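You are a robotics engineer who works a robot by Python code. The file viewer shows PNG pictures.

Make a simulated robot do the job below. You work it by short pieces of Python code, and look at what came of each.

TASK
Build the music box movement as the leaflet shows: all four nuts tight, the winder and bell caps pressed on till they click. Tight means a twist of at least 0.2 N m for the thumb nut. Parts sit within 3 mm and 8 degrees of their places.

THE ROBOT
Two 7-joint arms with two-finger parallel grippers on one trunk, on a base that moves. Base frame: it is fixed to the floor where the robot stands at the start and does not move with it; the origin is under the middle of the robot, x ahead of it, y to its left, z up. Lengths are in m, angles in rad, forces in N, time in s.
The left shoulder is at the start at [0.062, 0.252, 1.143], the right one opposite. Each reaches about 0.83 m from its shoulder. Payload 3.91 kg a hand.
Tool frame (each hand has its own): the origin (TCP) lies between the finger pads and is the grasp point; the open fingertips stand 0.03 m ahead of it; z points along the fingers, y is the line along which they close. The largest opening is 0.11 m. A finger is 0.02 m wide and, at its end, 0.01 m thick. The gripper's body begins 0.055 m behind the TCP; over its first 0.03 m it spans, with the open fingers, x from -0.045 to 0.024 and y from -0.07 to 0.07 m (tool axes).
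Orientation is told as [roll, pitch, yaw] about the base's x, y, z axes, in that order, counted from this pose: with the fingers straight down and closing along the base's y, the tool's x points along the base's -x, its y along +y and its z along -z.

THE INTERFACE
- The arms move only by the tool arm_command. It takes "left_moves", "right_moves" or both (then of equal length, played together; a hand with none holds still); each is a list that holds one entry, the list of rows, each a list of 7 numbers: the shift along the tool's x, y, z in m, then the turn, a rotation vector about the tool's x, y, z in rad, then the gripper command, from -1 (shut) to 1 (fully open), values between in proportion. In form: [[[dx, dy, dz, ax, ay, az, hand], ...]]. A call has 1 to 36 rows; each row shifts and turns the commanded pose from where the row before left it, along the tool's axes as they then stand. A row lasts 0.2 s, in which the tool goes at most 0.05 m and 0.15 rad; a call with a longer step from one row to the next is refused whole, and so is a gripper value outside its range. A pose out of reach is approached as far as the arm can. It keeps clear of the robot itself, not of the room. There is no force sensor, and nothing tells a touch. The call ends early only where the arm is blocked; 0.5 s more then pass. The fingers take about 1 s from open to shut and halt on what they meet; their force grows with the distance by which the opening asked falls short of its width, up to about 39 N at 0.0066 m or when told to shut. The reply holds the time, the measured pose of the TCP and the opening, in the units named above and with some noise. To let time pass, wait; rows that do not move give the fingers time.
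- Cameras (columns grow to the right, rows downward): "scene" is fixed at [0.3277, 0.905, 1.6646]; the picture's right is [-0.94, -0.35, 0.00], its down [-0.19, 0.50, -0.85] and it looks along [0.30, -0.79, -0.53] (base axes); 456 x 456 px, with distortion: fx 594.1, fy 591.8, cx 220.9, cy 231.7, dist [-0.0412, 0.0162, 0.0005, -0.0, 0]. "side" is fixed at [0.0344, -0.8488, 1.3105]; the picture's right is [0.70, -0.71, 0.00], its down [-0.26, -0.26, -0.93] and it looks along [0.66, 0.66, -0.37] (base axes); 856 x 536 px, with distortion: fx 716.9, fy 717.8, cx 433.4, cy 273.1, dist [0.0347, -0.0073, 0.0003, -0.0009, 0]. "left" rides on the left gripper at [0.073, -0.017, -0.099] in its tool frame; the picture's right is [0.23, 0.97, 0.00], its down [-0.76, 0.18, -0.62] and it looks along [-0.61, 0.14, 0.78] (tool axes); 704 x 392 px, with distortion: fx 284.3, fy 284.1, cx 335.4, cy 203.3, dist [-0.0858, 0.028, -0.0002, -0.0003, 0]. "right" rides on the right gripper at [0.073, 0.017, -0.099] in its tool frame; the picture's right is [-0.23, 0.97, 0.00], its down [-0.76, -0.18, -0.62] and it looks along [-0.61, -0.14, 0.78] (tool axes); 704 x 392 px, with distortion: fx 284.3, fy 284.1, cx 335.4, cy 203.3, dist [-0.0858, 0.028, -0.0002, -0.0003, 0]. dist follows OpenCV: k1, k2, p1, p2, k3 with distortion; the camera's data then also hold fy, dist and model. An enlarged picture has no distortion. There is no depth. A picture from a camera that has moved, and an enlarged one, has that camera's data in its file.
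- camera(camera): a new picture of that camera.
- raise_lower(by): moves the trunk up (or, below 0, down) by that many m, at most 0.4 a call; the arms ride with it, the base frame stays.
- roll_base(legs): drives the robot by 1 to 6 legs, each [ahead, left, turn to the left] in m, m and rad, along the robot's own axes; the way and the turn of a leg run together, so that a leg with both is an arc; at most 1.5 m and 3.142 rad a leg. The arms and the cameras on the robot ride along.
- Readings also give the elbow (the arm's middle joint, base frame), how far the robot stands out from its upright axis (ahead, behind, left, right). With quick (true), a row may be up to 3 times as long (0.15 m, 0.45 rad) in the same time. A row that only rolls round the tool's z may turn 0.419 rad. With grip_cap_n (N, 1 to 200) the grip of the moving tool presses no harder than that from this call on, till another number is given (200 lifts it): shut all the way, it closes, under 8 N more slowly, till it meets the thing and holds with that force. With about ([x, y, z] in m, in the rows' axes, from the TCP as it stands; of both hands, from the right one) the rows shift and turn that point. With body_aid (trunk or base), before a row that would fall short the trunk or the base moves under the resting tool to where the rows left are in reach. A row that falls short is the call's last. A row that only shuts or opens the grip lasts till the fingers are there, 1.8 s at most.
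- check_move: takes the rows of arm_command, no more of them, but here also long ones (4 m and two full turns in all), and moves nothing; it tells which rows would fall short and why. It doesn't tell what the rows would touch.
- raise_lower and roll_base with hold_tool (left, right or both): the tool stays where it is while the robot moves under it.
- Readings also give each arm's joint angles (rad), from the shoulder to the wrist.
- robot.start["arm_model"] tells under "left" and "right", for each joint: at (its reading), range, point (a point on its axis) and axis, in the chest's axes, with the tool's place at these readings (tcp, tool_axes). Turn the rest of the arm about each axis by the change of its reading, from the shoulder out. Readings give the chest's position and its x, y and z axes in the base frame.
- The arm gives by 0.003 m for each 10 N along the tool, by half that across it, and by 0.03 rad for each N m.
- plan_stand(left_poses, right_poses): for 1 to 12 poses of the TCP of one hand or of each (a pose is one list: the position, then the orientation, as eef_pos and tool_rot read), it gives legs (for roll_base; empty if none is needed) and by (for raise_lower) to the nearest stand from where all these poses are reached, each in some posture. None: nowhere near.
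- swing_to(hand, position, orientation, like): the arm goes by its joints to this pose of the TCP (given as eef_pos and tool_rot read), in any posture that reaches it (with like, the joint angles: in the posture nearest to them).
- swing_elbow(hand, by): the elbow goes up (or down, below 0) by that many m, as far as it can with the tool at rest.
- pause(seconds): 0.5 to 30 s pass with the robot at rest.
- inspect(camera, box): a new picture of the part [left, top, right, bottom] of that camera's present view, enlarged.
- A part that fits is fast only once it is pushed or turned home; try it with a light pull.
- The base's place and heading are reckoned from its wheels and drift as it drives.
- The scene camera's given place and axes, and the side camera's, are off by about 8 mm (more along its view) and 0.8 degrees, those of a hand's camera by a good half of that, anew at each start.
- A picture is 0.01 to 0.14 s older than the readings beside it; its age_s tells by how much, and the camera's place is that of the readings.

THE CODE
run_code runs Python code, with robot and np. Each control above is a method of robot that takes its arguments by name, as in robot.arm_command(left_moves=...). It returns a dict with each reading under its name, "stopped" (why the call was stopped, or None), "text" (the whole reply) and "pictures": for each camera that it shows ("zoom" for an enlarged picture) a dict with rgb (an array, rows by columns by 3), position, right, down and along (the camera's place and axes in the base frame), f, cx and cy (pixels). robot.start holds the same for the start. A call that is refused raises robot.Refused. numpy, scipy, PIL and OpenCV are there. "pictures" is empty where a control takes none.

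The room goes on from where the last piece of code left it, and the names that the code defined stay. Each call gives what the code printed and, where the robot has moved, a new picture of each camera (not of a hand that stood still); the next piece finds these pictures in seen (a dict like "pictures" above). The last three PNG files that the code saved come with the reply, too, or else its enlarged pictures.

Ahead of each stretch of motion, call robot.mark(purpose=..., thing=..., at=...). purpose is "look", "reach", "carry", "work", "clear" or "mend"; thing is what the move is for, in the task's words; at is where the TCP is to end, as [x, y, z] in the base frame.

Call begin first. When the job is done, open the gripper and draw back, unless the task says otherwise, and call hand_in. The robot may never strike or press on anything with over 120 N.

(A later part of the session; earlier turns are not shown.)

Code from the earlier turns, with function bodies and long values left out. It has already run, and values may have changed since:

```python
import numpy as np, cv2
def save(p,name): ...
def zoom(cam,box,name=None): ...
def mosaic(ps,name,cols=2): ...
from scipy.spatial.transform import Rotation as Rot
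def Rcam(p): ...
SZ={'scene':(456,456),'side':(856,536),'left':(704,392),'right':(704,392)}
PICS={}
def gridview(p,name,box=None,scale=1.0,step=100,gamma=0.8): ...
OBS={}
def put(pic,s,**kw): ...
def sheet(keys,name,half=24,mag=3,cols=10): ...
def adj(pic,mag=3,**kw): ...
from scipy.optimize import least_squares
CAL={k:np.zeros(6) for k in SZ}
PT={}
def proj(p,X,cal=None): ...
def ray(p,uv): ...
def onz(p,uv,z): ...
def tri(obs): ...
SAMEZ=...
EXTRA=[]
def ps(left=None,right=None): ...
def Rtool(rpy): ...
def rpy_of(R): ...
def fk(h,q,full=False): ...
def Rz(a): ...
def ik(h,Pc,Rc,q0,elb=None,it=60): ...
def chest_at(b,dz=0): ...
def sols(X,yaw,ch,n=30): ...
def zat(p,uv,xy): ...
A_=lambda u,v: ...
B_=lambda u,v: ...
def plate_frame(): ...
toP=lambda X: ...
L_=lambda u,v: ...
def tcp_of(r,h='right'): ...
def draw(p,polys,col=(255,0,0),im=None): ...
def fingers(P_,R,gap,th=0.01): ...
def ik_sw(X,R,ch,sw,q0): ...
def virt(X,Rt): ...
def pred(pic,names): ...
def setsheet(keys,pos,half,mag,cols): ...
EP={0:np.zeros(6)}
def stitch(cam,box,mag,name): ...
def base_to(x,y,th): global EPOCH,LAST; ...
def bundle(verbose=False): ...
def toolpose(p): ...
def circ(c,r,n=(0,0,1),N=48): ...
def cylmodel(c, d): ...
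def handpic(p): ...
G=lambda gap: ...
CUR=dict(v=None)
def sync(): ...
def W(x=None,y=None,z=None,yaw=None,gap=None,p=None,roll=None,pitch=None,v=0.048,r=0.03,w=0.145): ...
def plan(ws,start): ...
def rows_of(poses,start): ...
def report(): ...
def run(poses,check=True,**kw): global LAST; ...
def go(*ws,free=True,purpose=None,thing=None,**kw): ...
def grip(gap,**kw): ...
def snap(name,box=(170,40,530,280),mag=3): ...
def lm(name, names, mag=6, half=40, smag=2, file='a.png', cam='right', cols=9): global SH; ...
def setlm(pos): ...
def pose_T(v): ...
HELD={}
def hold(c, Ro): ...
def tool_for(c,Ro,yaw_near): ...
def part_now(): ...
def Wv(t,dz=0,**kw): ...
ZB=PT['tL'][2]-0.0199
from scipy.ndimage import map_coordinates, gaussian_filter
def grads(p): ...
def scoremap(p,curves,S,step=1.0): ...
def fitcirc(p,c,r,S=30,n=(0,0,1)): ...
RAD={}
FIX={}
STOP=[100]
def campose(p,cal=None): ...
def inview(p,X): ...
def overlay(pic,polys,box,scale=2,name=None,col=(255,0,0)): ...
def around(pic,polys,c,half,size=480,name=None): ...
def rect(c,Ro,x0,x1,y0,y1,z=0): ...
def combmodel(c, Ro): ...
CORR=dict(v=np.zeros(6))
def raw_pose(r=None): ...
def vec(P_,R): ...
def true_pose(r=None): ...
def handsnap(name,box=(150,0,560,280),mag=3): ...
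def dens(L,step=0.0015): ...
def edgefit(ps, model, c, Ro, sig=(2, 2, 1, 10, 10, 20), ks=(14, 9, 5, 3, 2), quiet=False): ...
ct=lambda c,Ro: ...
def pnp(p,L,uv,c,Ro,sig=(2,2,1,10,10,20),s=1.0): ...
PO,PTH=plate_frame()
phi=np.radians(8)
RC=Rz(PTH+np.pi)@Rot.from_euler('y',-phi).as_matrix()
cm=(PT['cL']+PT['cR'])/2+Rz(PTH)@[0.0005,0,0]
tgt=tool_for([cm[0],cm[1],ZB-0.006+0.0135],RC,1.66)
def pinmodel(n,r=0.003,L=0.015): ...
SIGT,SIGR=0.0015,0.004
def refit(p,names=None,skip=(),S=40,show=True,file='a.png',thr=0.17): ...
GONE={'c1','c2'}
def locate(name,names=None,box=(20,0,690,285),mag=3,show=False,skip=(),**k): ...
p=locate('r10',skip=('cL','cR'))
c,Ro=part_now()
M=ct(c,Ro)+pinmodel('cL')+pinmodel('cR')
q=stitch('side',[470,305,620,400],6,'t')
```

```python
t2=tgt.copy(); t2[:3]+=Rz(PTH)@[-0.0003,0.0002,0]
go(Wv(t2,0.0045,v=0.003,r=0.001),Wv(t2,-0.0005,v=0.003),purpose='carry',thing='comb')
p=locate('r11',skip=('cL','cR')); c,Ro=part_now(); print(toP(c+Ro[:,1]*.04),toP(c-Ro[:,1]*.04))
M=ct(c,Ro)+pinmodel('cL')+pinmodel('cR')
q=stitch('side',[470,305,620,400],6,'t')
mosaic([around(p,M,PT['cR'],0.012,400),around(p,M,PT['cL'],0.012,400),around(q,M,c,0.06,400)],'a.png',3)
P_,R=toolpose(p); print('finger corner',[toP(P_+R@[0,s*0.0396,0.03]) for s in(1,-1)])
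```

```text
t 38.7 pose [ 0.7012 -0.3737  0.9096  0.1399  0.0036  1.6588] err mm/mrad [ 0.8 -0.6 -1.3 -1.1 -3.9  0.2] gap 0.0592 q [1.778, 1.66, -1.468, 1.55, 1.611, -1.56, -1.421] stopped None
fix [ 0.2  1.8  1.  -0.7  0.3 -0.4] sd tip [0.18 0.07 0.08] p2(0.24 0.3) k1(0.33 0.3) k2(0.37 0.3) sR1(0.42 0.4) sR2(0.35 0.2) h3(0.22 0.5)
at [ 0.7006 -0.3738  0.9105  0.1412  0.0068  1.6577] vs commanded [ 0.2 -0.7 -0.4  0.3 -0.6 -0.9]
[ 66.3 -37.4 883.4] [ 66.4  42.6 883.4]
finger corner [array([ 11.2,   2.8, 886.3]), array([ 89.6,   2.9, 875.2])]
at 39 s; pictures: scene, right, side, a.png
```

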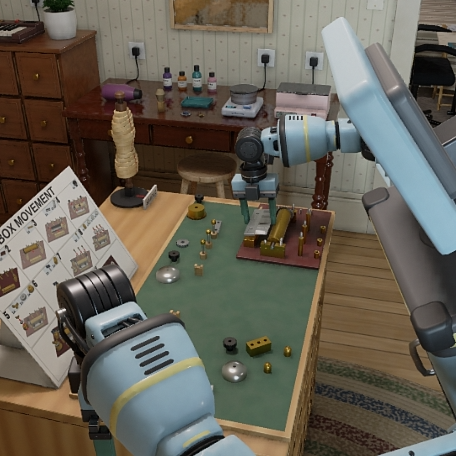

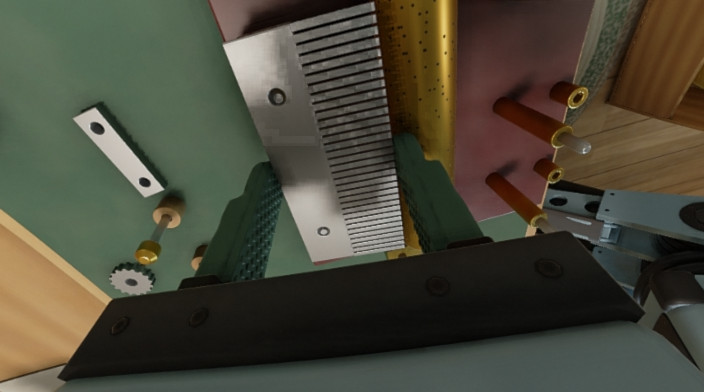

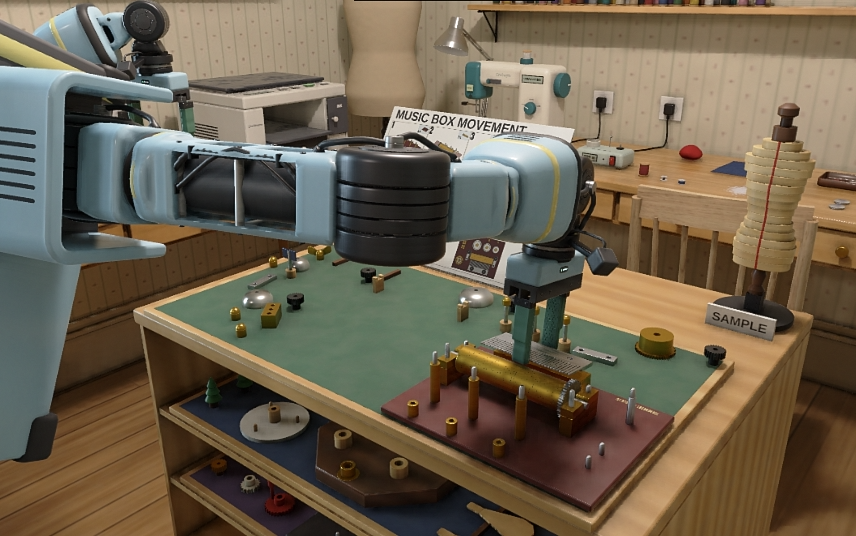

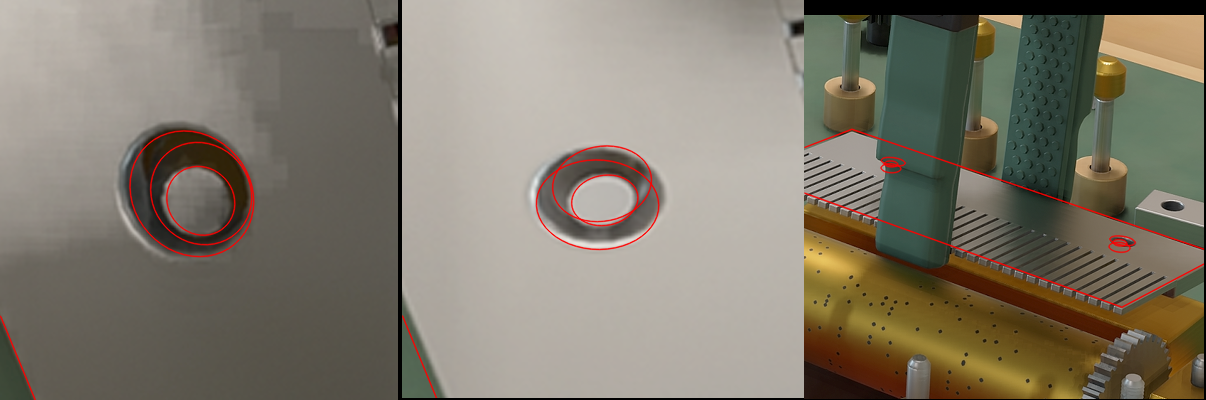

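```python
robot.mark(purpose='clear',thing='comb',at=[0.7006,-0.3738,0.9105])
grip(0.0635)
p=locate('r12')
cf=np.array([*((PT['cL']+PT['cR'])/2)[:2],PT['cL'][2]-0.0178+0.005]); M=ct(cf,Rz(PTH+np.pi))
q=stitch('side',[470,305,620,400],6,'t')
overlay(p,M,[450,0,1600,900],0.7,'a.png'); overlay(q,M,[0,100,900,570],1.1,'b.png');
```

```text
t 39.5 pose [ 0.7015 -0.3733  0.9111  0.1412  0.0077  1.6577] err mm/mrad [ 1.1 -0.2  0.2  0.2  0.2 -0.9] gap 0.0662 q [1.777, 1.658, -1.466, 1.546, 1.611, -1.562, -1.421] stopped None
fix [-0.6  1.2  0.3 -0.2  0.4 -1.3] sd tip [0.08 0.06 0.08] cL(0.20 0.1) cR(0.18 0.4) p2(0.24 0.8) k1(0.33 0.0) k2(0.36 0.7) sR1(0.43 0.3) sR2(0.35 0.1) h3(0.22 0.5)
at [ 0.7008 -0.3738  0.9105  0.1413  0.0071  1.6568] vs commanded [ 0.4 -0.7 -0.4  0.4 -0.3 -1.9]
at 40 s; pictures: scene, right, side, a.png, b.png
```

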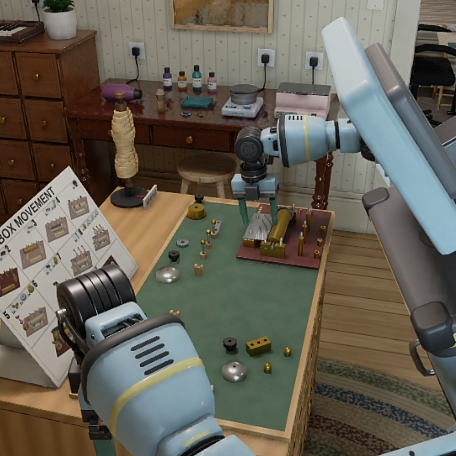

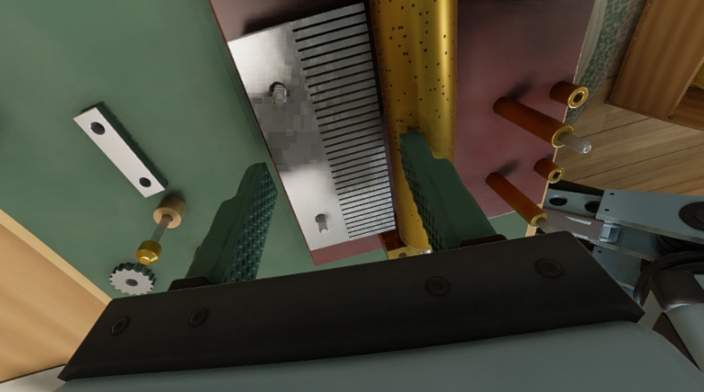

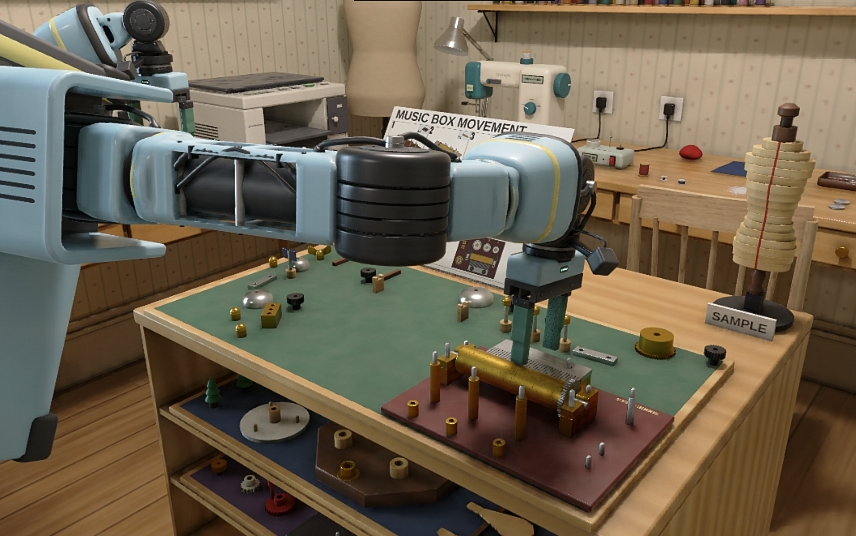

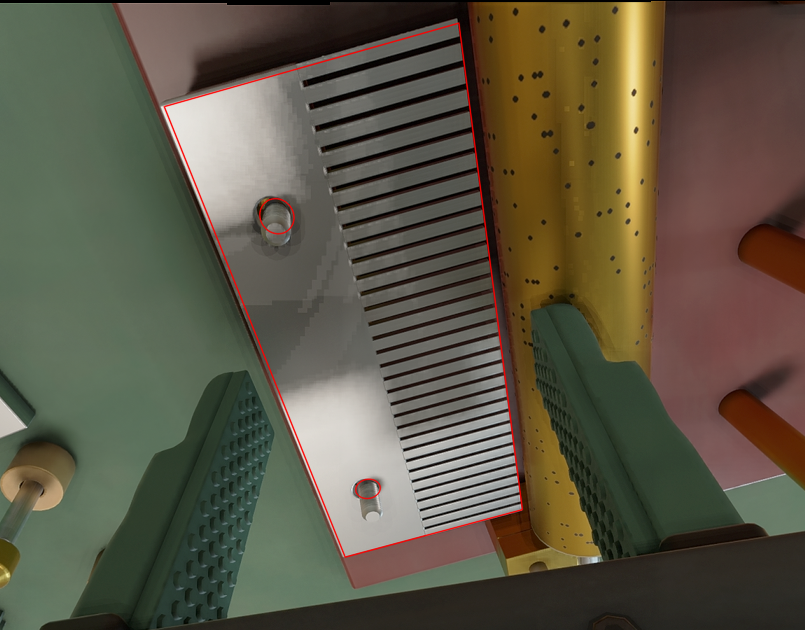

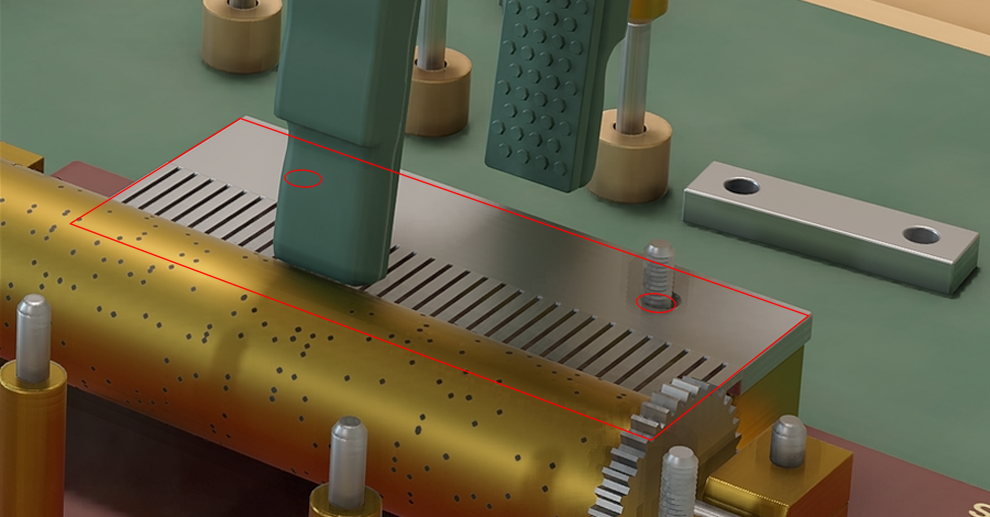

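```python
for s,ns in {1:['r0','r0b'],2:['r1'],3:['r2'],4:['r3_0','r3_1'],5:[k for k in PICS if k.startswith('r4_')]}.items():
    FIX[s]=np.zeros(6)
    for n in ns: PICS[n]['stop']=s
for k in [k for k in OBS if k[0]=='r12' and k[1] in('cL','cR')]: pass
def bundle(verbose=False):
    names=sorted({k[1] for k in OBS}); pics=sorted({k[0] for k in OBS})
    cams=list(SZ)+[('ep',e) for e in EP if e]+[('st',s) for s in sorted({PICS[p]['stop'] for p in pics if 'stop' in PICS[p]})]
    cnt={n:[k for k in OBS if k[1]==n] for n in names}
    for n in names:
        if n not in PT: PT[n]=tri([(k[0],OBS[k]) for k in cnt[n]])[0]
    get=lambda c: (EP if c[0]=='ep' else FIX)[c[1]] if isinstance(c,tuple) else CAL[c]
    nc=6*len(cams); x0=np.r_[np.concatenate([get(c) for c in cams]),np.concatenate([PT[n] for n in names])]; idx={n:i for i,n in enumerate(names)}
    G_={pn:([k for k in OBS if k[0]==pn]) for pn in pics}; GI={pn:[idx[k[1]] for k in G_[pn]] for pn in pics}; GO={pn:np.array([OBS[k] for k in G_[pn]]) for pn in pics}
    SG=np.concatenate([([.02,.02,.0003,.0003,.0003,.03] if c[0]=='ep' else np.repeat((0.001,0.003),3)) if isinstance(c,tuple) else np.repeat((0.006,0.01) if c in('scene','side') else (0.004,0.007),3) for c in cams])
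    def res(x,det=False):
        cal={c:x[6*i:6*i+6] for i,c in enumerate(cams)}; X=x[nc:].reshape(-1,3); r=[]; D={}
        for pn in pics:
            e=proj(PICS[pn],X[GI[pn]],cal)-GO[pn]; r.append(e.ravel()/PICS[pn].get('sig',0.5))
            if det: D.update(zip(G_[pn],e))
        if det: return D
        r.append(x[:nc]/SG)
        for g in SAMEZ:
            z=np.array([X[idx[n],2] for n in g if n in idx])
            if len(z): r.append((z-z.mean())/0.0001)
        r.append((X[:,2]-0.87)/0.5)
        for fn in EXTRA: r.append(np.ravel(fn(cal,{n:X[idx[n]] for n in names})))
        return np.concatenate(r)
    s=least_squares(res,x0,x_scale=0.001,loss='soft_l1',f_scale=2.0,max_nfev=12)
    sd=np.sqrt(np.diag(np.linalg.inv(s.jac.T@s.jac)))
    for i,c in enumerate(cams):
        get(c)[:]=s.x[6*i:6*i+6]
        if c=='right' or c[0]=='ep' or verbose: print(c,(get(c)*1000).round(1),(sd[6*i:6*i+6]*1000).round(1))
    for n in names: PT[n]=s.x[nc:].reshape(-1,3)[idx[n]].copy()
    D=res(s.x,True)
    print('; '.join(f"{pn} {np.sqrt(np.mean([D[k]**2 for k in G_[pn]])):.2f}"+''.join(f' {k[1]}{D[k].round(1).tolist()}' for k in G_[pn] if np.abs(D[k]).max()>2.5) for pn in pics))
EXTRA[1:]=[lambda cal,X:[(np.linalg.norm(X[a]-X[b])-d)/0.0002 for a,b,d in(('c1','c2',.08),('cL','cR',.08),('sL1','sL2',.04),('sR1','sR2',.04),('g1','g3',.03))]]
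bundle(True)
PO,PTH=plate_frame(); ZB=PT['tL'][2]-0.02; ZM=PT['nA'][2]-0.020
CORR['v']=vec(*toolpose(PICS['r12']))-raw_pose()
print(PO,PTH); print({n:toP(PT[n]).tolist() for n in 'tL uL tR uR cL cR p1 p2 p3 k1 k2 k3 gp1 gp2 arb'.split()})
print({n:PT[n].round(4).tolist() for n in 'nA nB nC nD sL1 sL2 sR1 sR2 g1 g3 rat bar bL bM bS h1 h2 h3'.split()})
gridview(PICS['sd0'],'a.png',[60,70,760,680],2,50)
```

```text
scene [ 1.9 -1.6 -1.8 11.1 -1.  13.5] [2.8 1.1 1.9 0.5 1.8 1.3]
side [-1.7  0.1 -2.  -1.9  3.4  3.2] [1.3 0.8 1.  0.7 1.9 0.8]
left [-4.1 -0.2 11.9  0.3  5.9 -1.1] [1.2 1.2 1.  1.5 1.4 1.6]
right [-0.7 -0.6  3.5 11.4  8.6 -1.5] [0.2 0.2 0.3 1.2 1.3 1.3]
('ep', 1) [ 1.  -0.9 -0.  -0.   0.   0.4] [1.1 1.1 0.3 0.3 0.3 1.9]
('st', 1) [-0.3  0.1  0.3 -0.3 -0.7  1.9] [0.7 0.7 0.6 1.2 1.3 1.8]
('st', 2) [ 0.2  0.1  0.4 -0.1 -0.2 -0.3] [0.7 0.7 0.5 1.4 1.2 1.8]
('st', 3) [ 0.2  0.3 -0.5 -0.6  0.6  1. ] [0.7 0.5 0.5 1.6 1.5 1.2]
('st', 4) [-0.2 -0.2 -0.4 -0.6  0.1 -0.5] [0.7 0.5 0.5 2.7 2.3 1.4]
('st', 5) [ 1.  -0.5  0.4 -1.2  0.1 -1.1] [0.5 0.5 0.4 1.7 1.8 1.2]
('st', 101) [-0.8 -1.2  0.4  2.   0.8  1.4] [0.5 0.5 0.4 2.  1.4 1.1]
('st', 102) [-0.1 -0.1 -0.6  0.4 -2.4  0.4] [0.6 0.6 0.6 2.7 1.8 1.2]
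('st', 103) [-0.1  0.5 -0.4  0.4 -0.6  0.6] [0.6 0.6 0.6 2.7 1.8 1.3]
('st', 104) [-1.3  0.2 -1.1  0.7  0.9 -6.2] [0.5 0.5 0.4 1.7 1.5 1.2]
('st', 105) [ 1.   0.4  0.1  1.5 -1.3  1.4] [0.5 0.5 0.4 1.7 1.5 1.1]
('st', 106) [ 0.3  0.5  1.1 -0.7 -0.9 -0.2] [0.5 0.5 0.4 1.8 1.5 1.2]
('st', 107) [-0.2 -0.1  0.5 -0.3  0.4 -0.5] [0.5 0.4 0.4 1.7 1.3 1.1]
l0 0.11; r0 0.35; r0b 0.27; r1 0.43; r10 0.16; r11 0.15; r12 0.22; r2 0.22; r3_0 0.04; r3_1 0.02; r4_0 0.14; r4_1 0.33; r4_2 0.63; r4_3 0.45; r4_5 0.27; r5 0.22; r6 0.17; r7 0.16; r9 0.16; sc0 0.24; sc1 0.23; sd0 0.25
[ 0.6477 -0.3809  0.    ] 0.08448132373648874
{'tL': [-19.9, 88.9, 896.1], 'uL': [19.9, 88.9, 884.1], 'tR': [-19.9, -88.9, 896.2], 'uR': [19.8, -89.0, 884.1], 'cL': [66.1, 43.1, 882.1], 'cR': [66.1, -37.0, 882.2], 'p1': [-66.0, 71.0, 909.1], 'p2': [-65.9, 13.0, 909.2], 'p3': [-65.9, -51.8, 909.0], 'k1': [-106.9, 71.1, 858.0], 'k2': [-107.0, 13.1, 858.0], 'k3': [-106.9, -51.9, 858.0], 'gp1': [-64.8, -136.8, 856.2], 'gp2': [-34.8, -136.8, 856.2], 'arb': [39.9, -133.7, 888.3]}
{'nA': [0.631, 0.0527, 0.853], 'nB': [0.7873, 0.056, 0.8531], 'nC': [0.8699, -0.2049, 0.853], 'nD': [0.9252, -0.5089, 0.853], 'sL1': [0.6319, 0.1745, 0.8391], 'sL2': [0.6701, 0.1863, 0.8391], 'sR1': [0.8187, -0.3661, 0.8391], 'sR2': [0.8265, -0.4053, 0.8391], 'g1': [0.5645, 0.0267, 0.853], 'g3': [0.5857, 0.048, 0.8529], 'rat': [0.8789, -0.2796, 0.839], 'bar': [0.9031, -0.4337, 0.857], 'bL': [0.8551, -0.1363, 0.8511], 'bM': [0.5997, 0.1151, 0.851], 'bS': [0.7383, 0.1966, 0.8514], 'h1': [0.8054, -0.24, 0.8851], 'h2': [0.8099, -0.2899, 0.8851], 'h3': [0.8147, -0.3397, 0.885]}
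at 40 s; pictures: a.png
```

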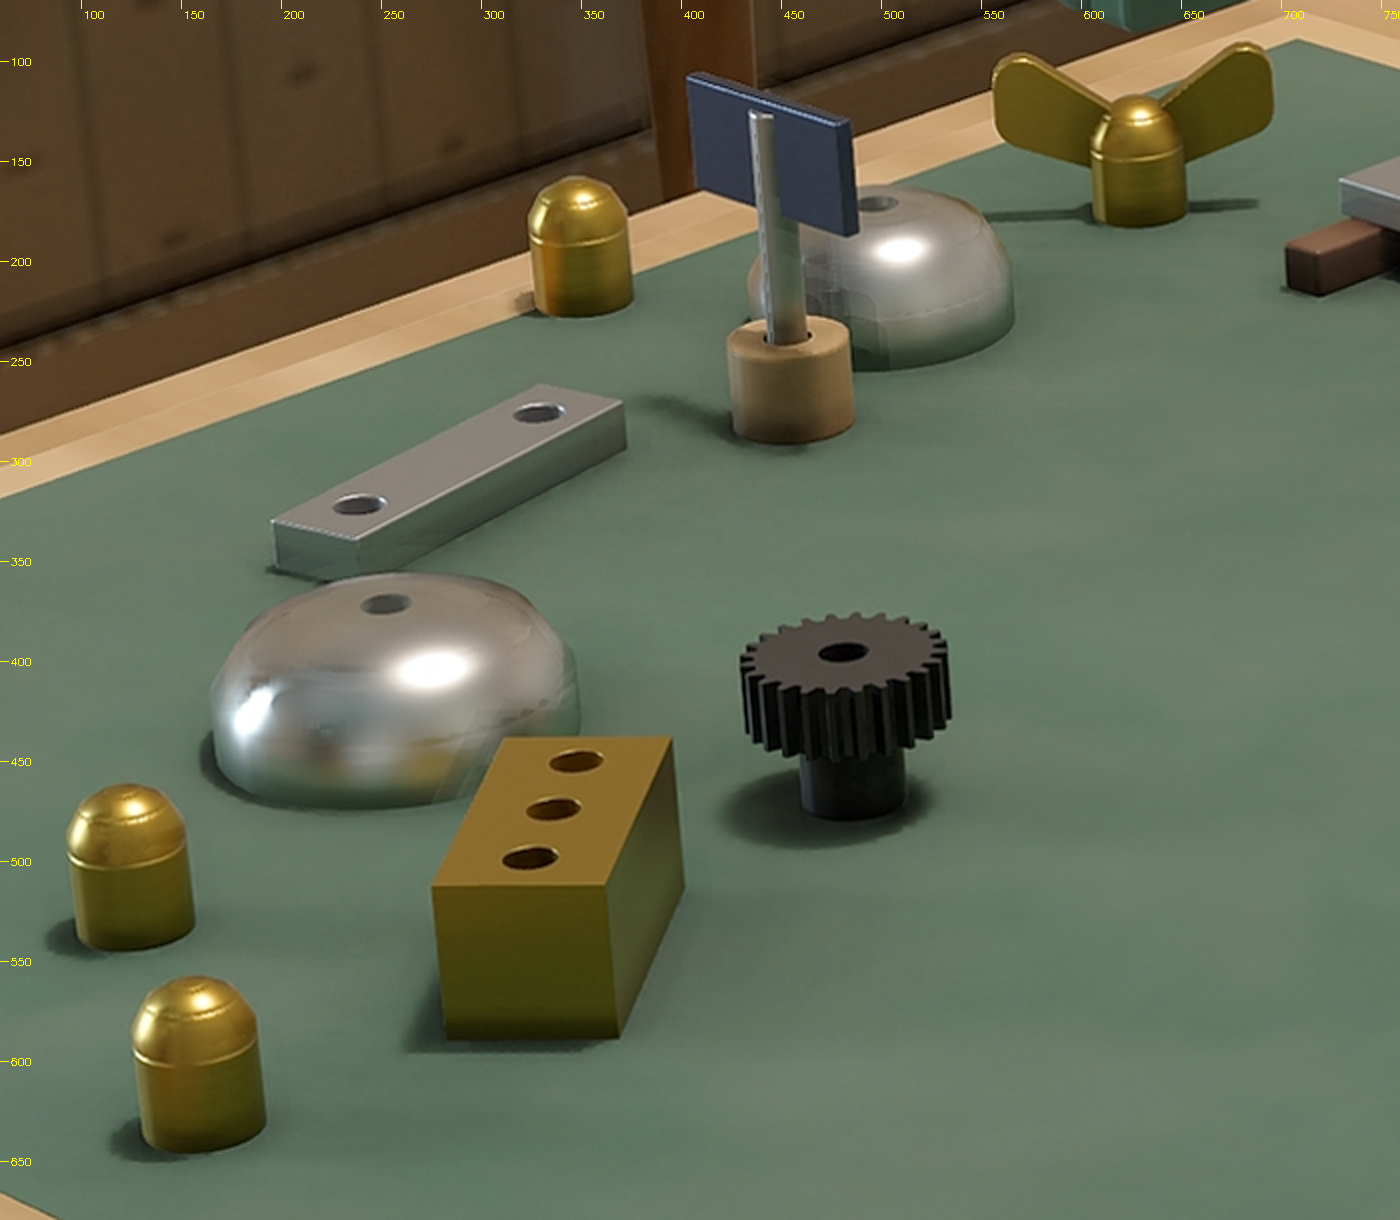

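```python
C_=lambda u,v:((u+.5)/2-.5+60,(v+.5)/2-.5+70); Sc=lambda u,v:((u+.5)/.8-.5,(v+.5)/.8-.5)
def vcyl(c,r,z0,z1): return [circ([c[0],c[1],z0],r),circ([c[0],c[1],z1],r)]
fs=tri([('sd0',C_(788,337)),('sc0',B_(609,962)),('l0',L_(861,479))]); print('fly stand',fs)
f1=tri([('sd0',C_(692,74)),('sc0',B_(577,896))]); f2=tri([('sd0',C_(847,119)),('sc0',B_(622,800))]); print('vane',f1,f2)
wd=tri([('sd0',C_(1136,100)),('sc0',B_(203,951)),('l0',L_(886,616))]); print('winder',wd)
w1=tri([('sd0',C_(1013,55)),('sc0',B_(229,968))]); w2=tri([('sd0',C_(1249,44)),('sc0',B_(167,883))]); print(w1,w2)
ca_=tri([('sd0',C_(578,182)),('sc0',Sc(309,1047)),('l0',L_(980,517))]); cb_=tri([('sd0',C_(126,791)),('sc0',Sc(856,886)),('l0',L_(717,72))]); print(ca_,cb_); cc_=onz('sd0',C_(194,983),cb_[0][2]); print(cc_)
sL=(PT['sL1']+PT['sL2'])/2; d=PT['sL2']-PT['sL1']; sLy=np.arctan2(d[1],d[0]); print(sL,sLy)
for n,X in dict(stand=fs[0],v1=f1[0],v2=f2[0],bM=PT['bM'],cap=ca_[0],bS=PT['bS']).items(): print(n,((X-sL)@Rz(sLy)*1000).round(1))
```

```text
fly stand (array([0.7046, 0.1721, 0.8448]), [0.63, 0.26, 0.8])
vane (array([0.7032, 0.1892, 0.883 ]), [0.09, 0.09]) (array([0.7069, 0.1557, 0.8831]), [0.54, 0.54])
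winder (array([0.7956, 0.2064, 0.8496]), [1.22, 1.39, 2.37])
(array([0.782 , 0.2183, 0.8596]), [0.79, 0.79]) (array([0.8113, 0.1967, 0.8588]), [0.0, 0.0])
(array([0.7113, 0.2377, 0.8505]), [1.26, 0.74, 1.99]) (array([0.5421, 0.0867, 0.8505]), [0.27, 0.12, 0.16])
[0.5176 0.0298 0.8505]
[0.651  0.1804 0.8391] 0.298542107773484
stand [ 48.7 -23.6   5.7]
v1 [52.5 -6.9 43.9]
v2 [ 46.1 -40.   44. ]
bM [-68.2 -47.3  11.9]
cap [74.5 37.  11.4]
bS [ 88.2 -10.1  12.3]
at 40 s; pictures: none, as the robot has not moved
```

```python
FLY=dict(stand=fs[0],v1=f1[0],v2=f2[0]); WIND=dict(c=wd[0],w1=w1[0],w2=w2[0]); CAPS=dict(a=ca_[0],b=cb_[0],c=cc_)
def strapmodel(c,Ro): return [rect(c,Ro,-30,30,-8,8)]+[circ(c+Ro[:,0]*s*.02,.00385,Ro[:,2]) for s in(-1,1)]
g_=sL+Rz(sLy)@[-0.0005,0.004,0]; gz=ZM+0.001+0.03
go(W(z=0.975,r=0.04),W(p=g_,z=0.97,yaw=sLy+np.pi/2,roll=0,pitch=0,gap=0.068,r=0.03),W(z=gz+0.055,v=0.035),purpose='reach',thing='strap')
p=locate('r13'); P_,R=toolpose(p)
overlay(p,strapmodel(sL,Rz(sLy))+fingers(np.r_[g_[:2],gz],Rtool([0,0,sLy+np.pi/2]),0.068,0.015),[500,0,1600,900],0.8,'a.png');
```

```text
t 43.1 pose [0.6481 0.1837 0.9182 0.0007 0.0033 1.8684] err mm/mrad [-1.3 -0.3 -0.9  0.7  3.3 -0.9] gap 0.068 q [1.864, 0.504, -1.468, 1.808, 1.435, -1.628, -0.23] stopped None
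fix [-0.1  1.9 -0.2 -1.8 -5.3  2. ] sd tip [0.26 0.19 0.31] sL1(0.40 1.1) sL2(0.39 1.9) bM(0.43 0.7) bS(0.29 2.4)
at [ 0.6485  0.1856  0.9174 -0.0042  0.0063  1.8709] vs commanded [-0.8  1.5 -1.7 -4.2  6.3  1.6]
at 43 s; pictures: scene, right, side, a.png
```

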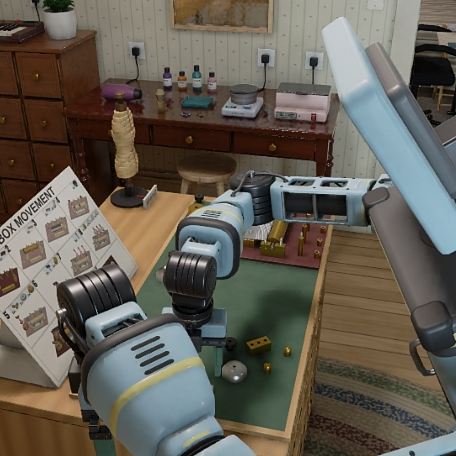

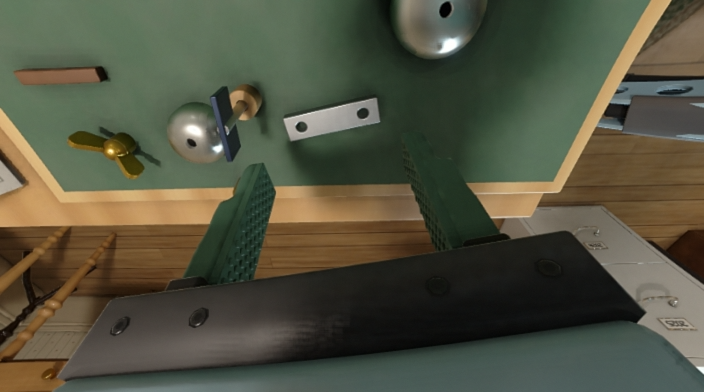

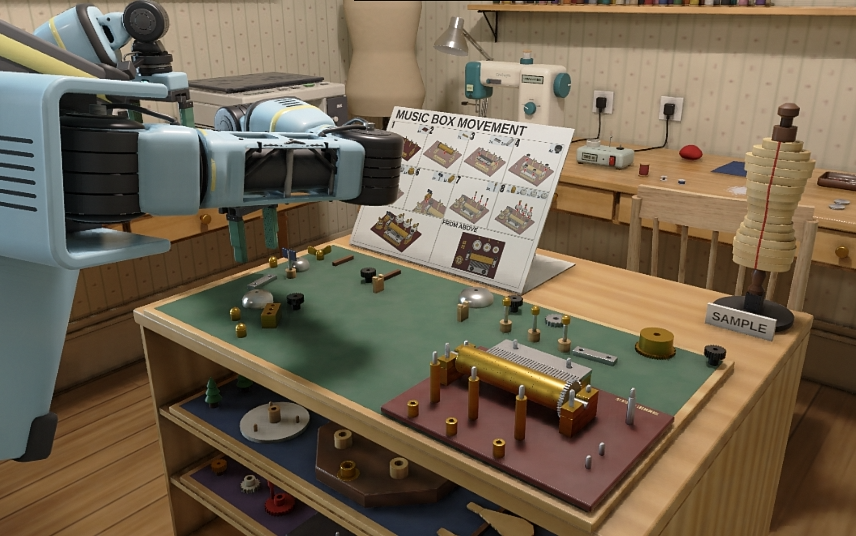

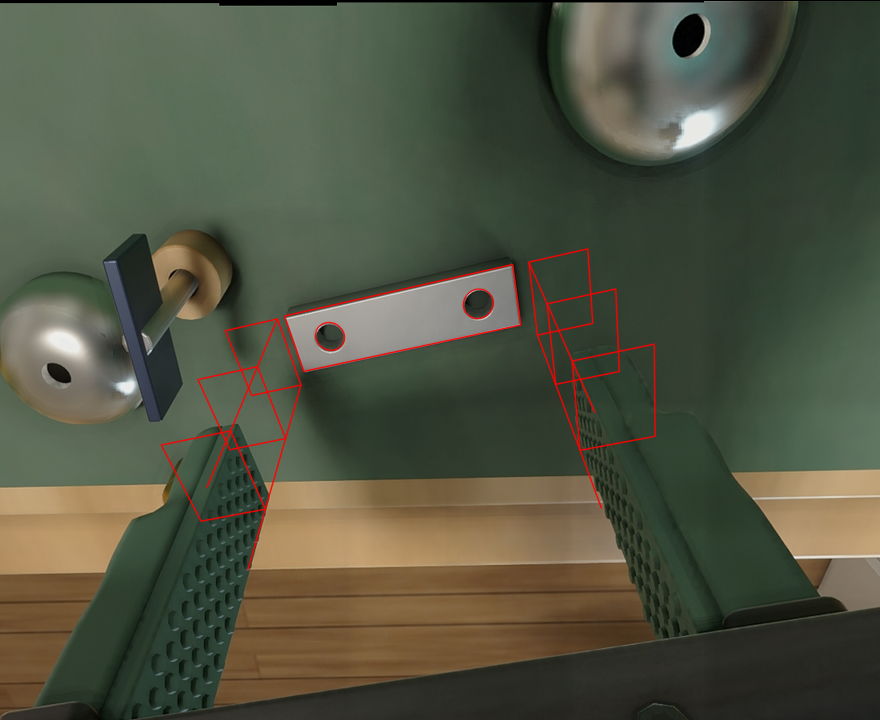

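```python
go(W(p=g_,z=gz+0.04,yaw=sLy+np.pi/2,roll=-0.001,pitch=0.002,v=0.02,r=0.005),W(z=gz,v=0.02),purpose='reach',thing='strap')
p=locate('r14'); P_,R=toolpose(p); print((P_-sL)@Rz(sLy)*1000,'tip over mat',(P_[2]-0.03-ZM)*1000)
overlay(p,strapmodel(sL,Rz(sLy))+fingers(P_,R,0.068),[500,100,1600,800],0.7,'a.png');
```

```text
t 44.3 pose [ 0.6518  0.1843  0.8634 -0.003   0.0051  1.871 ] err mm/mrad [ 2.4  0.3 -0.6 -2.   3.1  1.7] gap 0.068 q [1.778, 0.506, -1.511, 1.775, 1.342, -1.555, -0.257] stopped None
fix [-0.5  0.2  1.1 -2.7  0.5 -6.9] sd tip [0.11 0.09 0.19] sL1(0.29 1.3) sL2(0.28 0.4) bM(0.30 0.5) bS-
at [0.6515 0.1826 0.8646 0.0028 0.0043 1.8622] vs commanded [ 2.1 -1.5  0.6  3.8  2.3 -7.2]
[ 1.0886  1.991  25.5478] tip over mat 1.6101578723468624
at 44 s; pictures: scene, right, side, a.png
```

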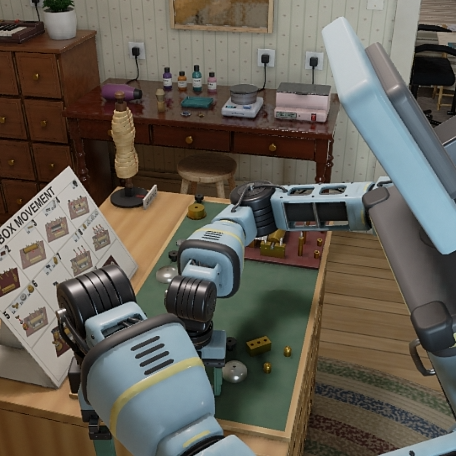

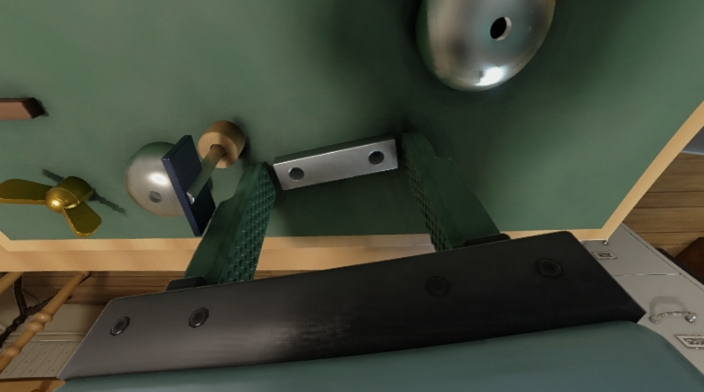

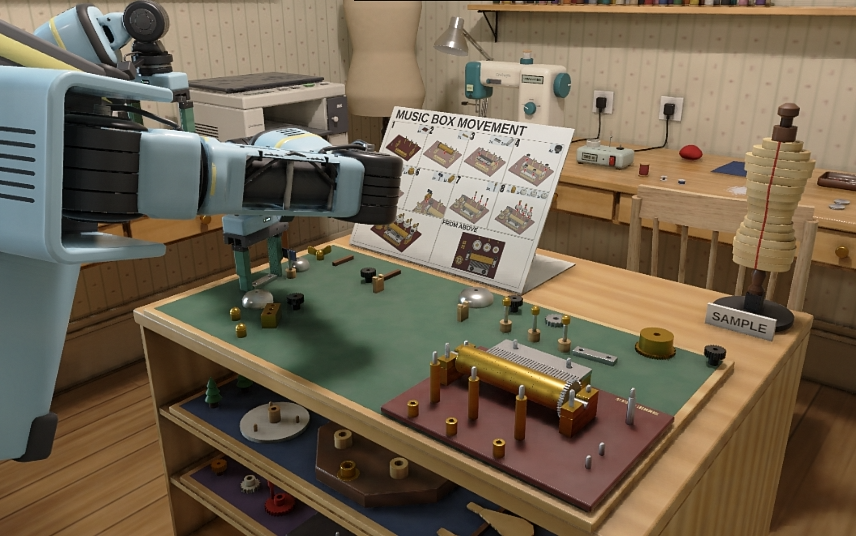

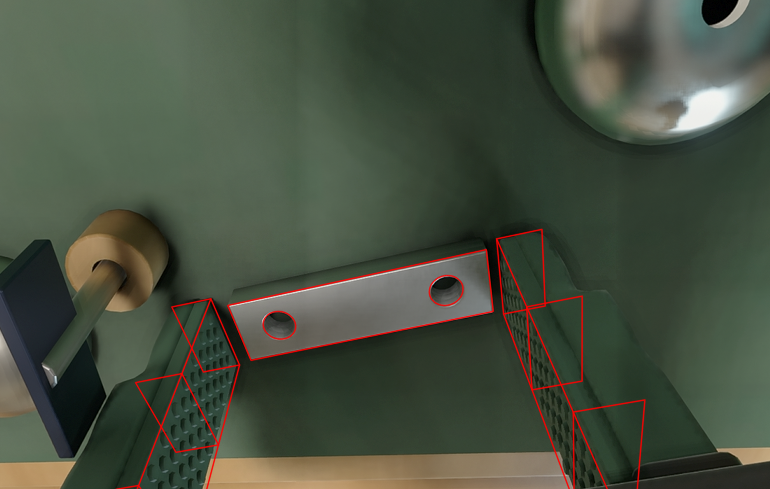

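```python
grip(0.0,grip_cap_n=25)
hold(sL,Rz(sLy)); GONE|={'sL1','sL2'}
h=handsnap('r15',(250,100,450,220),4)
c,Ro=edgefit(h,strapmodel,HELD['p']*[1,0,1],HELD['R'],sig=(1,1,0.4,4,4,20)); HELD.update(p=c,R=Ro); print(c*1000)
around(h,strapmodel(c,Ro),c,0.038,500,'a.png')
bR=(PT['tR']+PT['uR'])/2; bR[2]=ZB+0.006
tgt=tool_for(bR,Rz(PTH+np.pi),-1.5); print(tgt)
go(W(z=0.965,r=0.03),Wv(tgt,0.07,r=0.03),Wv(tgt,0.028,v=0.02),purpose='carry',thing='strap')
p=locate('r16'); c,Ro=part_now(); print(toP(c+Ro[:,0]*.02),toP(c-Ro[:,0]*.02))
M=strapmodel(c,Ro)+pinmodel('tR')+pinmodel('uR'); q=stitch('side',[530,350,660,440],6,'t')
mosaic([around(p,M,c,0.045,560),around(q,M,c-[0,0,0.01],0.045,560)],'b.png')
```

```text
t 45.1 pose [0.6513 0.1826 0.8647 0.0035 0.0044 1.8624] err mm/mrad [ 1.9 -1.5  0.7  4.5  2.4 -7. ] gap 0.0597 q [1.778, 0.506, -1.511, 1.775, 1.344, -1.555, -0.257] stopped None
held at [ 1.9  0.8 25.6]
edgefit d [ 0.04 -0.08 -0.6  -0.17 26.36  8.17] n 177 med 0.25
[ 1.9551 -0.0779 25.0381]
[ 0.6553 -0.4709  0.9072  0.0033 -0.022  -1.4852]
t 51.1 pose [ 0.6562 -0.4691  0.931   0.0039 -0.0154 -1.4915] err mm/mrad [ 0.8  1.7 -4.2  0.6  6.7 -6.3] gap 0.0597 q [1.81, 1.892, -1.496, 1.527, 1.628, -1.433, 1.466] stopped None
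fix [-0.1  0.2  1.3  0.1 -1.2  0.7] sd tip [0.12 0.08 0.16] tR- cR(0.41 0.1) uR- p3(0.24 0.3) gp2(0.27 0.5) k3(0.31 0.1)
at [ 0.6563 -0.4689  0.9314  0.0038 -0.0178 -1.484 ] vs commanded [ 1.   2.  -3.8  0.5  4.2  1.2]
[-18.9 -87.  906.3] [ 21.1 -86.9 906.3]
at 51 s; pictures: scene, right, side, a.png, b.png
```

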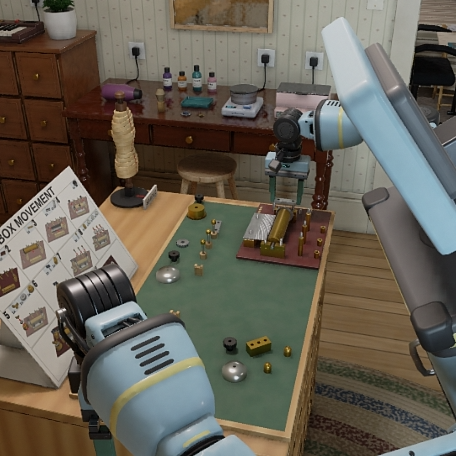

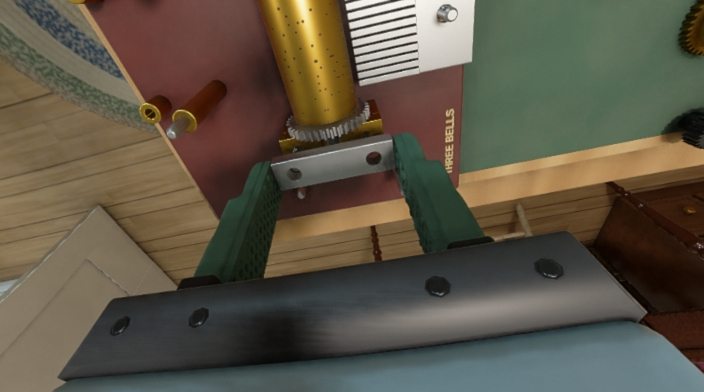

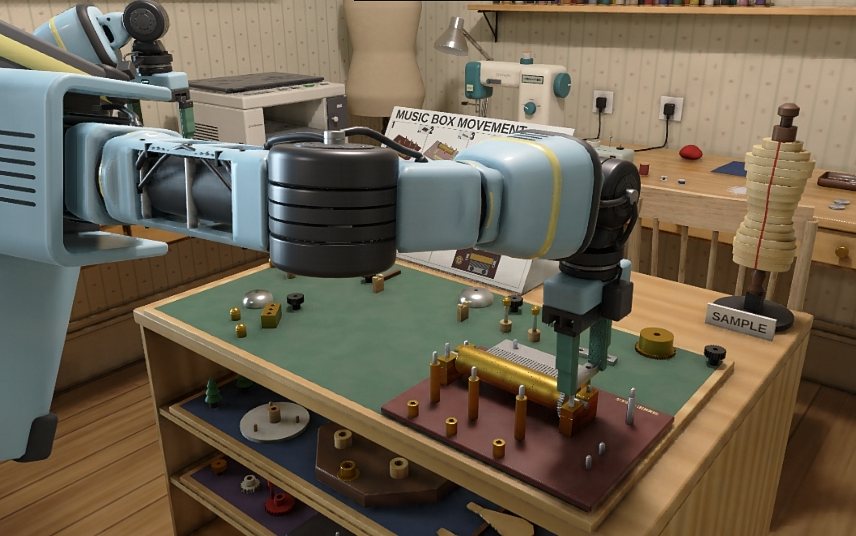

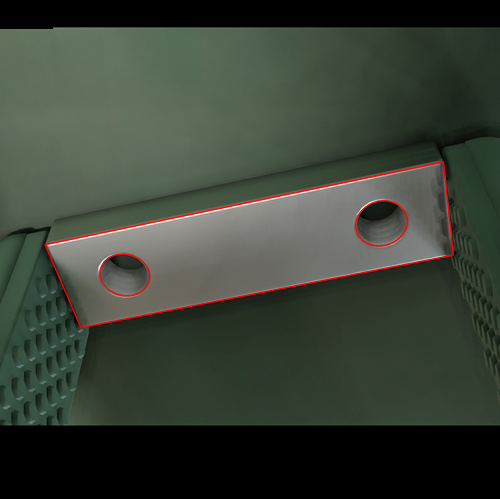

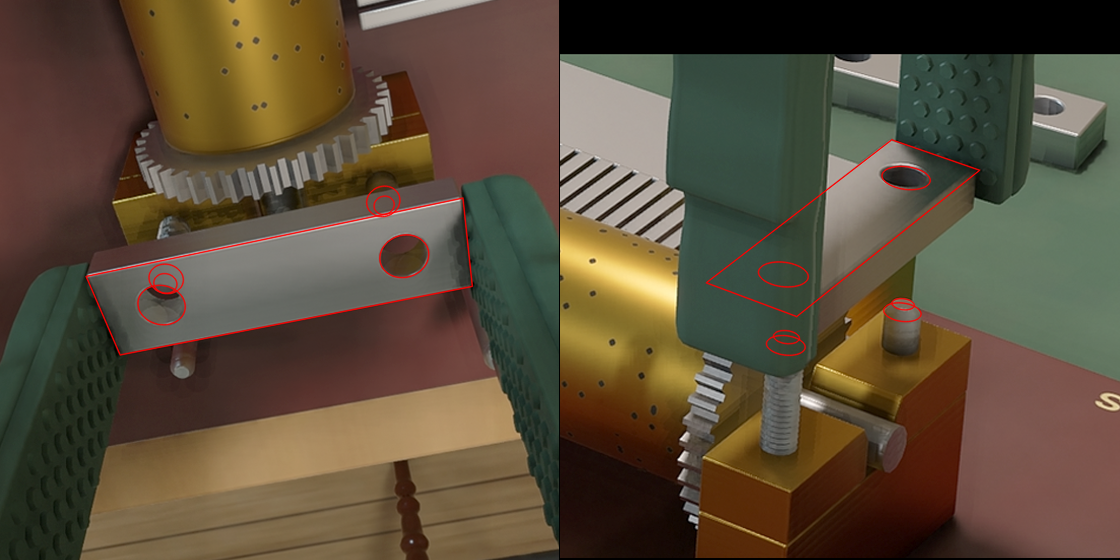

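```python
def level(Ro_tool_at):  # keep the part's yaw in the hand, drop fitted tilt
    y=np.arctan2(HELD['R'][1,0],HELD['R'][0,0]); HELD['R']=Rz(y)@np.diag([1.,-1,-1])
level(None); tgt=tool_for(bR,Rz(PTH+np.pi),-1.5); print(tgt)
go(Wv(tgt,0.0225,v=0.003,r=0.001),Wv(tgt,0.0165,v=0.003),purpose='carry',thing='strap')
p=locate('r17',skip=('tR','uR')); c,Ro=part_now(); print(toP(c+Ro[:,0]*.02),toP(c-Ro[:,0]*.02))
M=strapmodel(c,Ro)+pinmodel('tR')+pinmodel('uR'); q=stitch('side',[530,350,660,440],6,'t')
mosaic([around(p,M,c,0.04,500),around(q,M,c-[0,0,0.01],0.045,500)],'b.png')
```

```text
[ 0.6554 -0.4714  0.9072  0.      0.     -1.4852]
t 52.2 pose [ 0.6557 -0.4718  0.9251  0.0016  0.001  -1.4847] err mm/mrad [ 0.3 -0.4  1.5  1.6  1.   0.5] gap 0.0597 q [1.806, 1.885, -1.517, 1.501, 1.651, -1.417, 1.445] stopped None
fix [-0.2  0.7  0.5 -0.6 -0.3  0.8] sd tip [0.11 0.07 0.15] cR(0.42 0.1) p3(0.19 0.3) gp2(0.28 0.2) k3(0.31 0.3)
at [ 0.6555 -0.4713  0.9244  0.0006  0.0004 -1.4846] vs commanded [0.1 0.1 0.8 0.6 0.4 0.6]
[-19.9 -88.9 899.4] [ 20.1 -88.8 899.4]
at 52 s; pictures: scene, right, side, b.png
```

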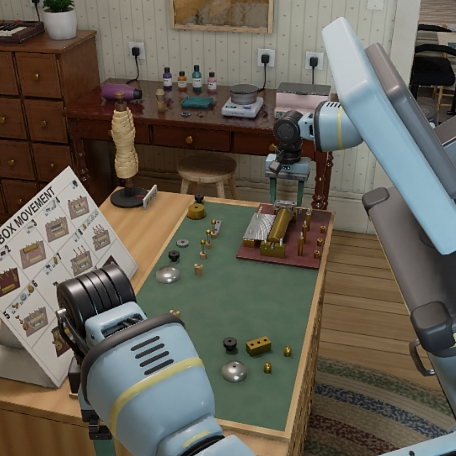

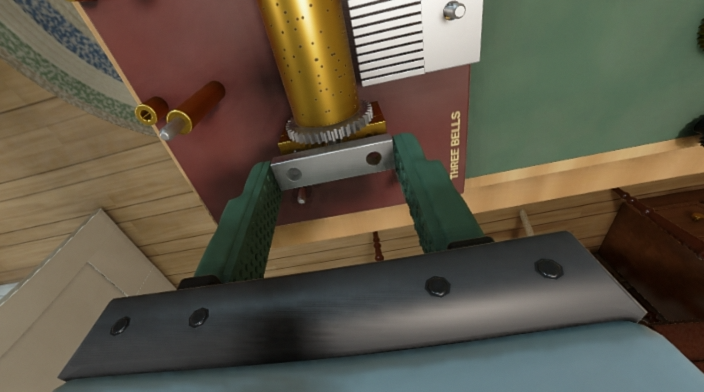

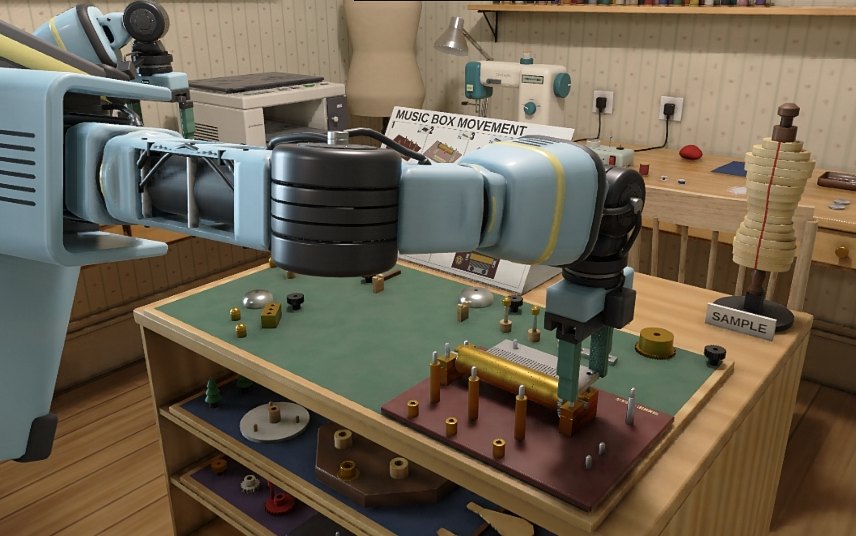

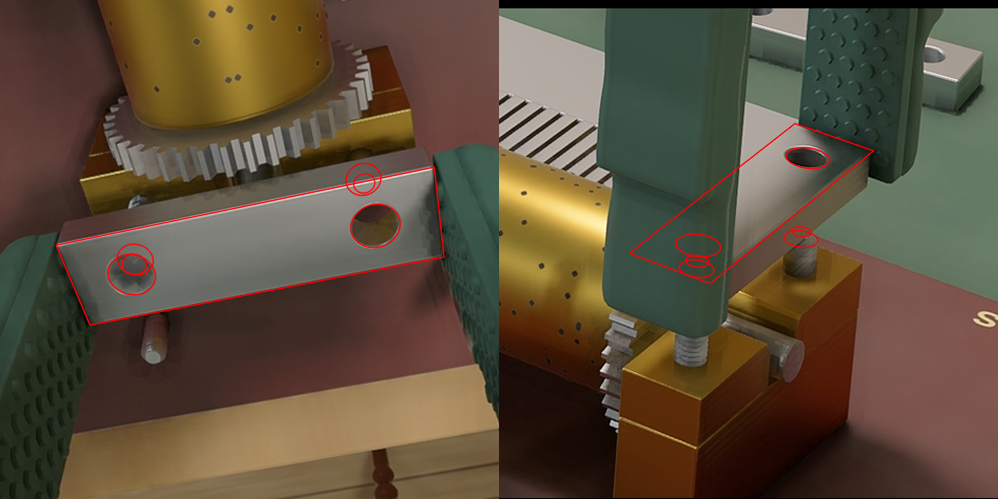

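```python
go(Wv(tgt,-0.0003,v=0.008),purpose='carry',thing='strap')
p=locate('r18'); c,Ro=part_now(); print(toP(c+Ro[:,0]*.02),toP(c-Ro[:,0]*.02))
around(p,strapmodel(bR,Rz(PTH)),c,0.04,500,'a.png')
assert abs(c[2]-bR[2])<0.0016
robot.mark(purpose='clear',thing='strap',at=[0.655,-0.471,0.95]); grip(0.067)
sR=(PT['sR1']+PT['sR2'])/2; d=PT['sR2']-PT['sR1']; sRy=np.arctan2(d[1],d[0]); g_=sR+Rz(sRy)@[0.030,0,0]; print(sRy,g_,(g_-PT['bar']))
go(W(z=0.955,r=0.03),W(p=g_,z=0.945,yaw=sRy,roll=0,pitch=0,gap=0.032,r=0.03),W(z=gz+0.02,v=0.03),purpose='reach',thing='strap')
p=locate('r19'); overlay(p,strapmodel(sR,Rz(sRy))+fingers(np.r_[g_[:2],gz],Rtool([0,0,sRy]),0.032),[500,0,1600,900],0.7,'b.png')
q=stitch('side',[530,350,660,440],6,'t'); around(q,strapmodel(bR,Rz(PTH)),bR,0.04,500,'c.png');
```

```text
t 53.2 pose [ 0.6552 -0.4717  0.9091  0.0017 -0.0006 -1.4835] err mm/mrad [-0.3 -0.3  2.2  1.7 -0.6  1.7] gap 0.0597 q [1.792, 1.876, -1.553, 1.491, 1.662, -1.365, 1.438] stopped None
fix [ 0.2 -0.4  0.4  3.6 -1.6  1.3] sd tip [0.07 0.05 0.11] tR(0.22 1.4) cR(0.40 0.3) uR(0.33 1.2) p3(0.17 0.8) gp2(0.27 0.3) k3(0.31 0.3)
at [ 0.6558 -0.4725  0.9086  0.0033  0.0035 -1.483 ] vs commanded [ 0.4 -1.1  1.8  3.3  3.5  2.2]
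[-19.7 -90.  883.5] [ 20.3 -89.9 883.7]
t 54.0 pose [ 0.6563 -0.471   0.9054 -0.0031  0.0014 -1.4823] err mm/mrad [ 0.9  0.4 -1.5 -3.1  1.4  3. ] gap 0.0665 q [1.789, 1.871, -1.557, 1.491, 1.658, -1.365, 1.442] stopped None
-1.375654188015248 [ 0.8284 -0.4151  0.8391] [-0.0747  0.0185 -0.0179]
t 56.2 pose [ 0.8284 -0.4166  0.8833 -0.0008  0.0028 -1.3757] err mm/mrad [-0.  -1.4 -0.7 -0.8  2.8 -0.1] gap 0.0326 q [1.724, 1.274, -1.354, 0.808, 1.557, -1.457, 1.25] stopped None
fix [ 0.3  0.4  0.7 -2.7  1.1  2.7] sd tip [0.08 0.08 0.15] cR(0.17 0.4) uR(0.29 0.7) sR1(0.38 0.6) sR2(0.34 0.4) bar(0.33 0.8)
at [ 0.8283 -0.4164  0.8841 -0.0043 -0.003  -1.3744] vs commanded [-0.1 -1.3  0.1 -4.3 -3.   1.3]
at 56 s; pictures: scene, right, side, a.png, b.png, c.png
```

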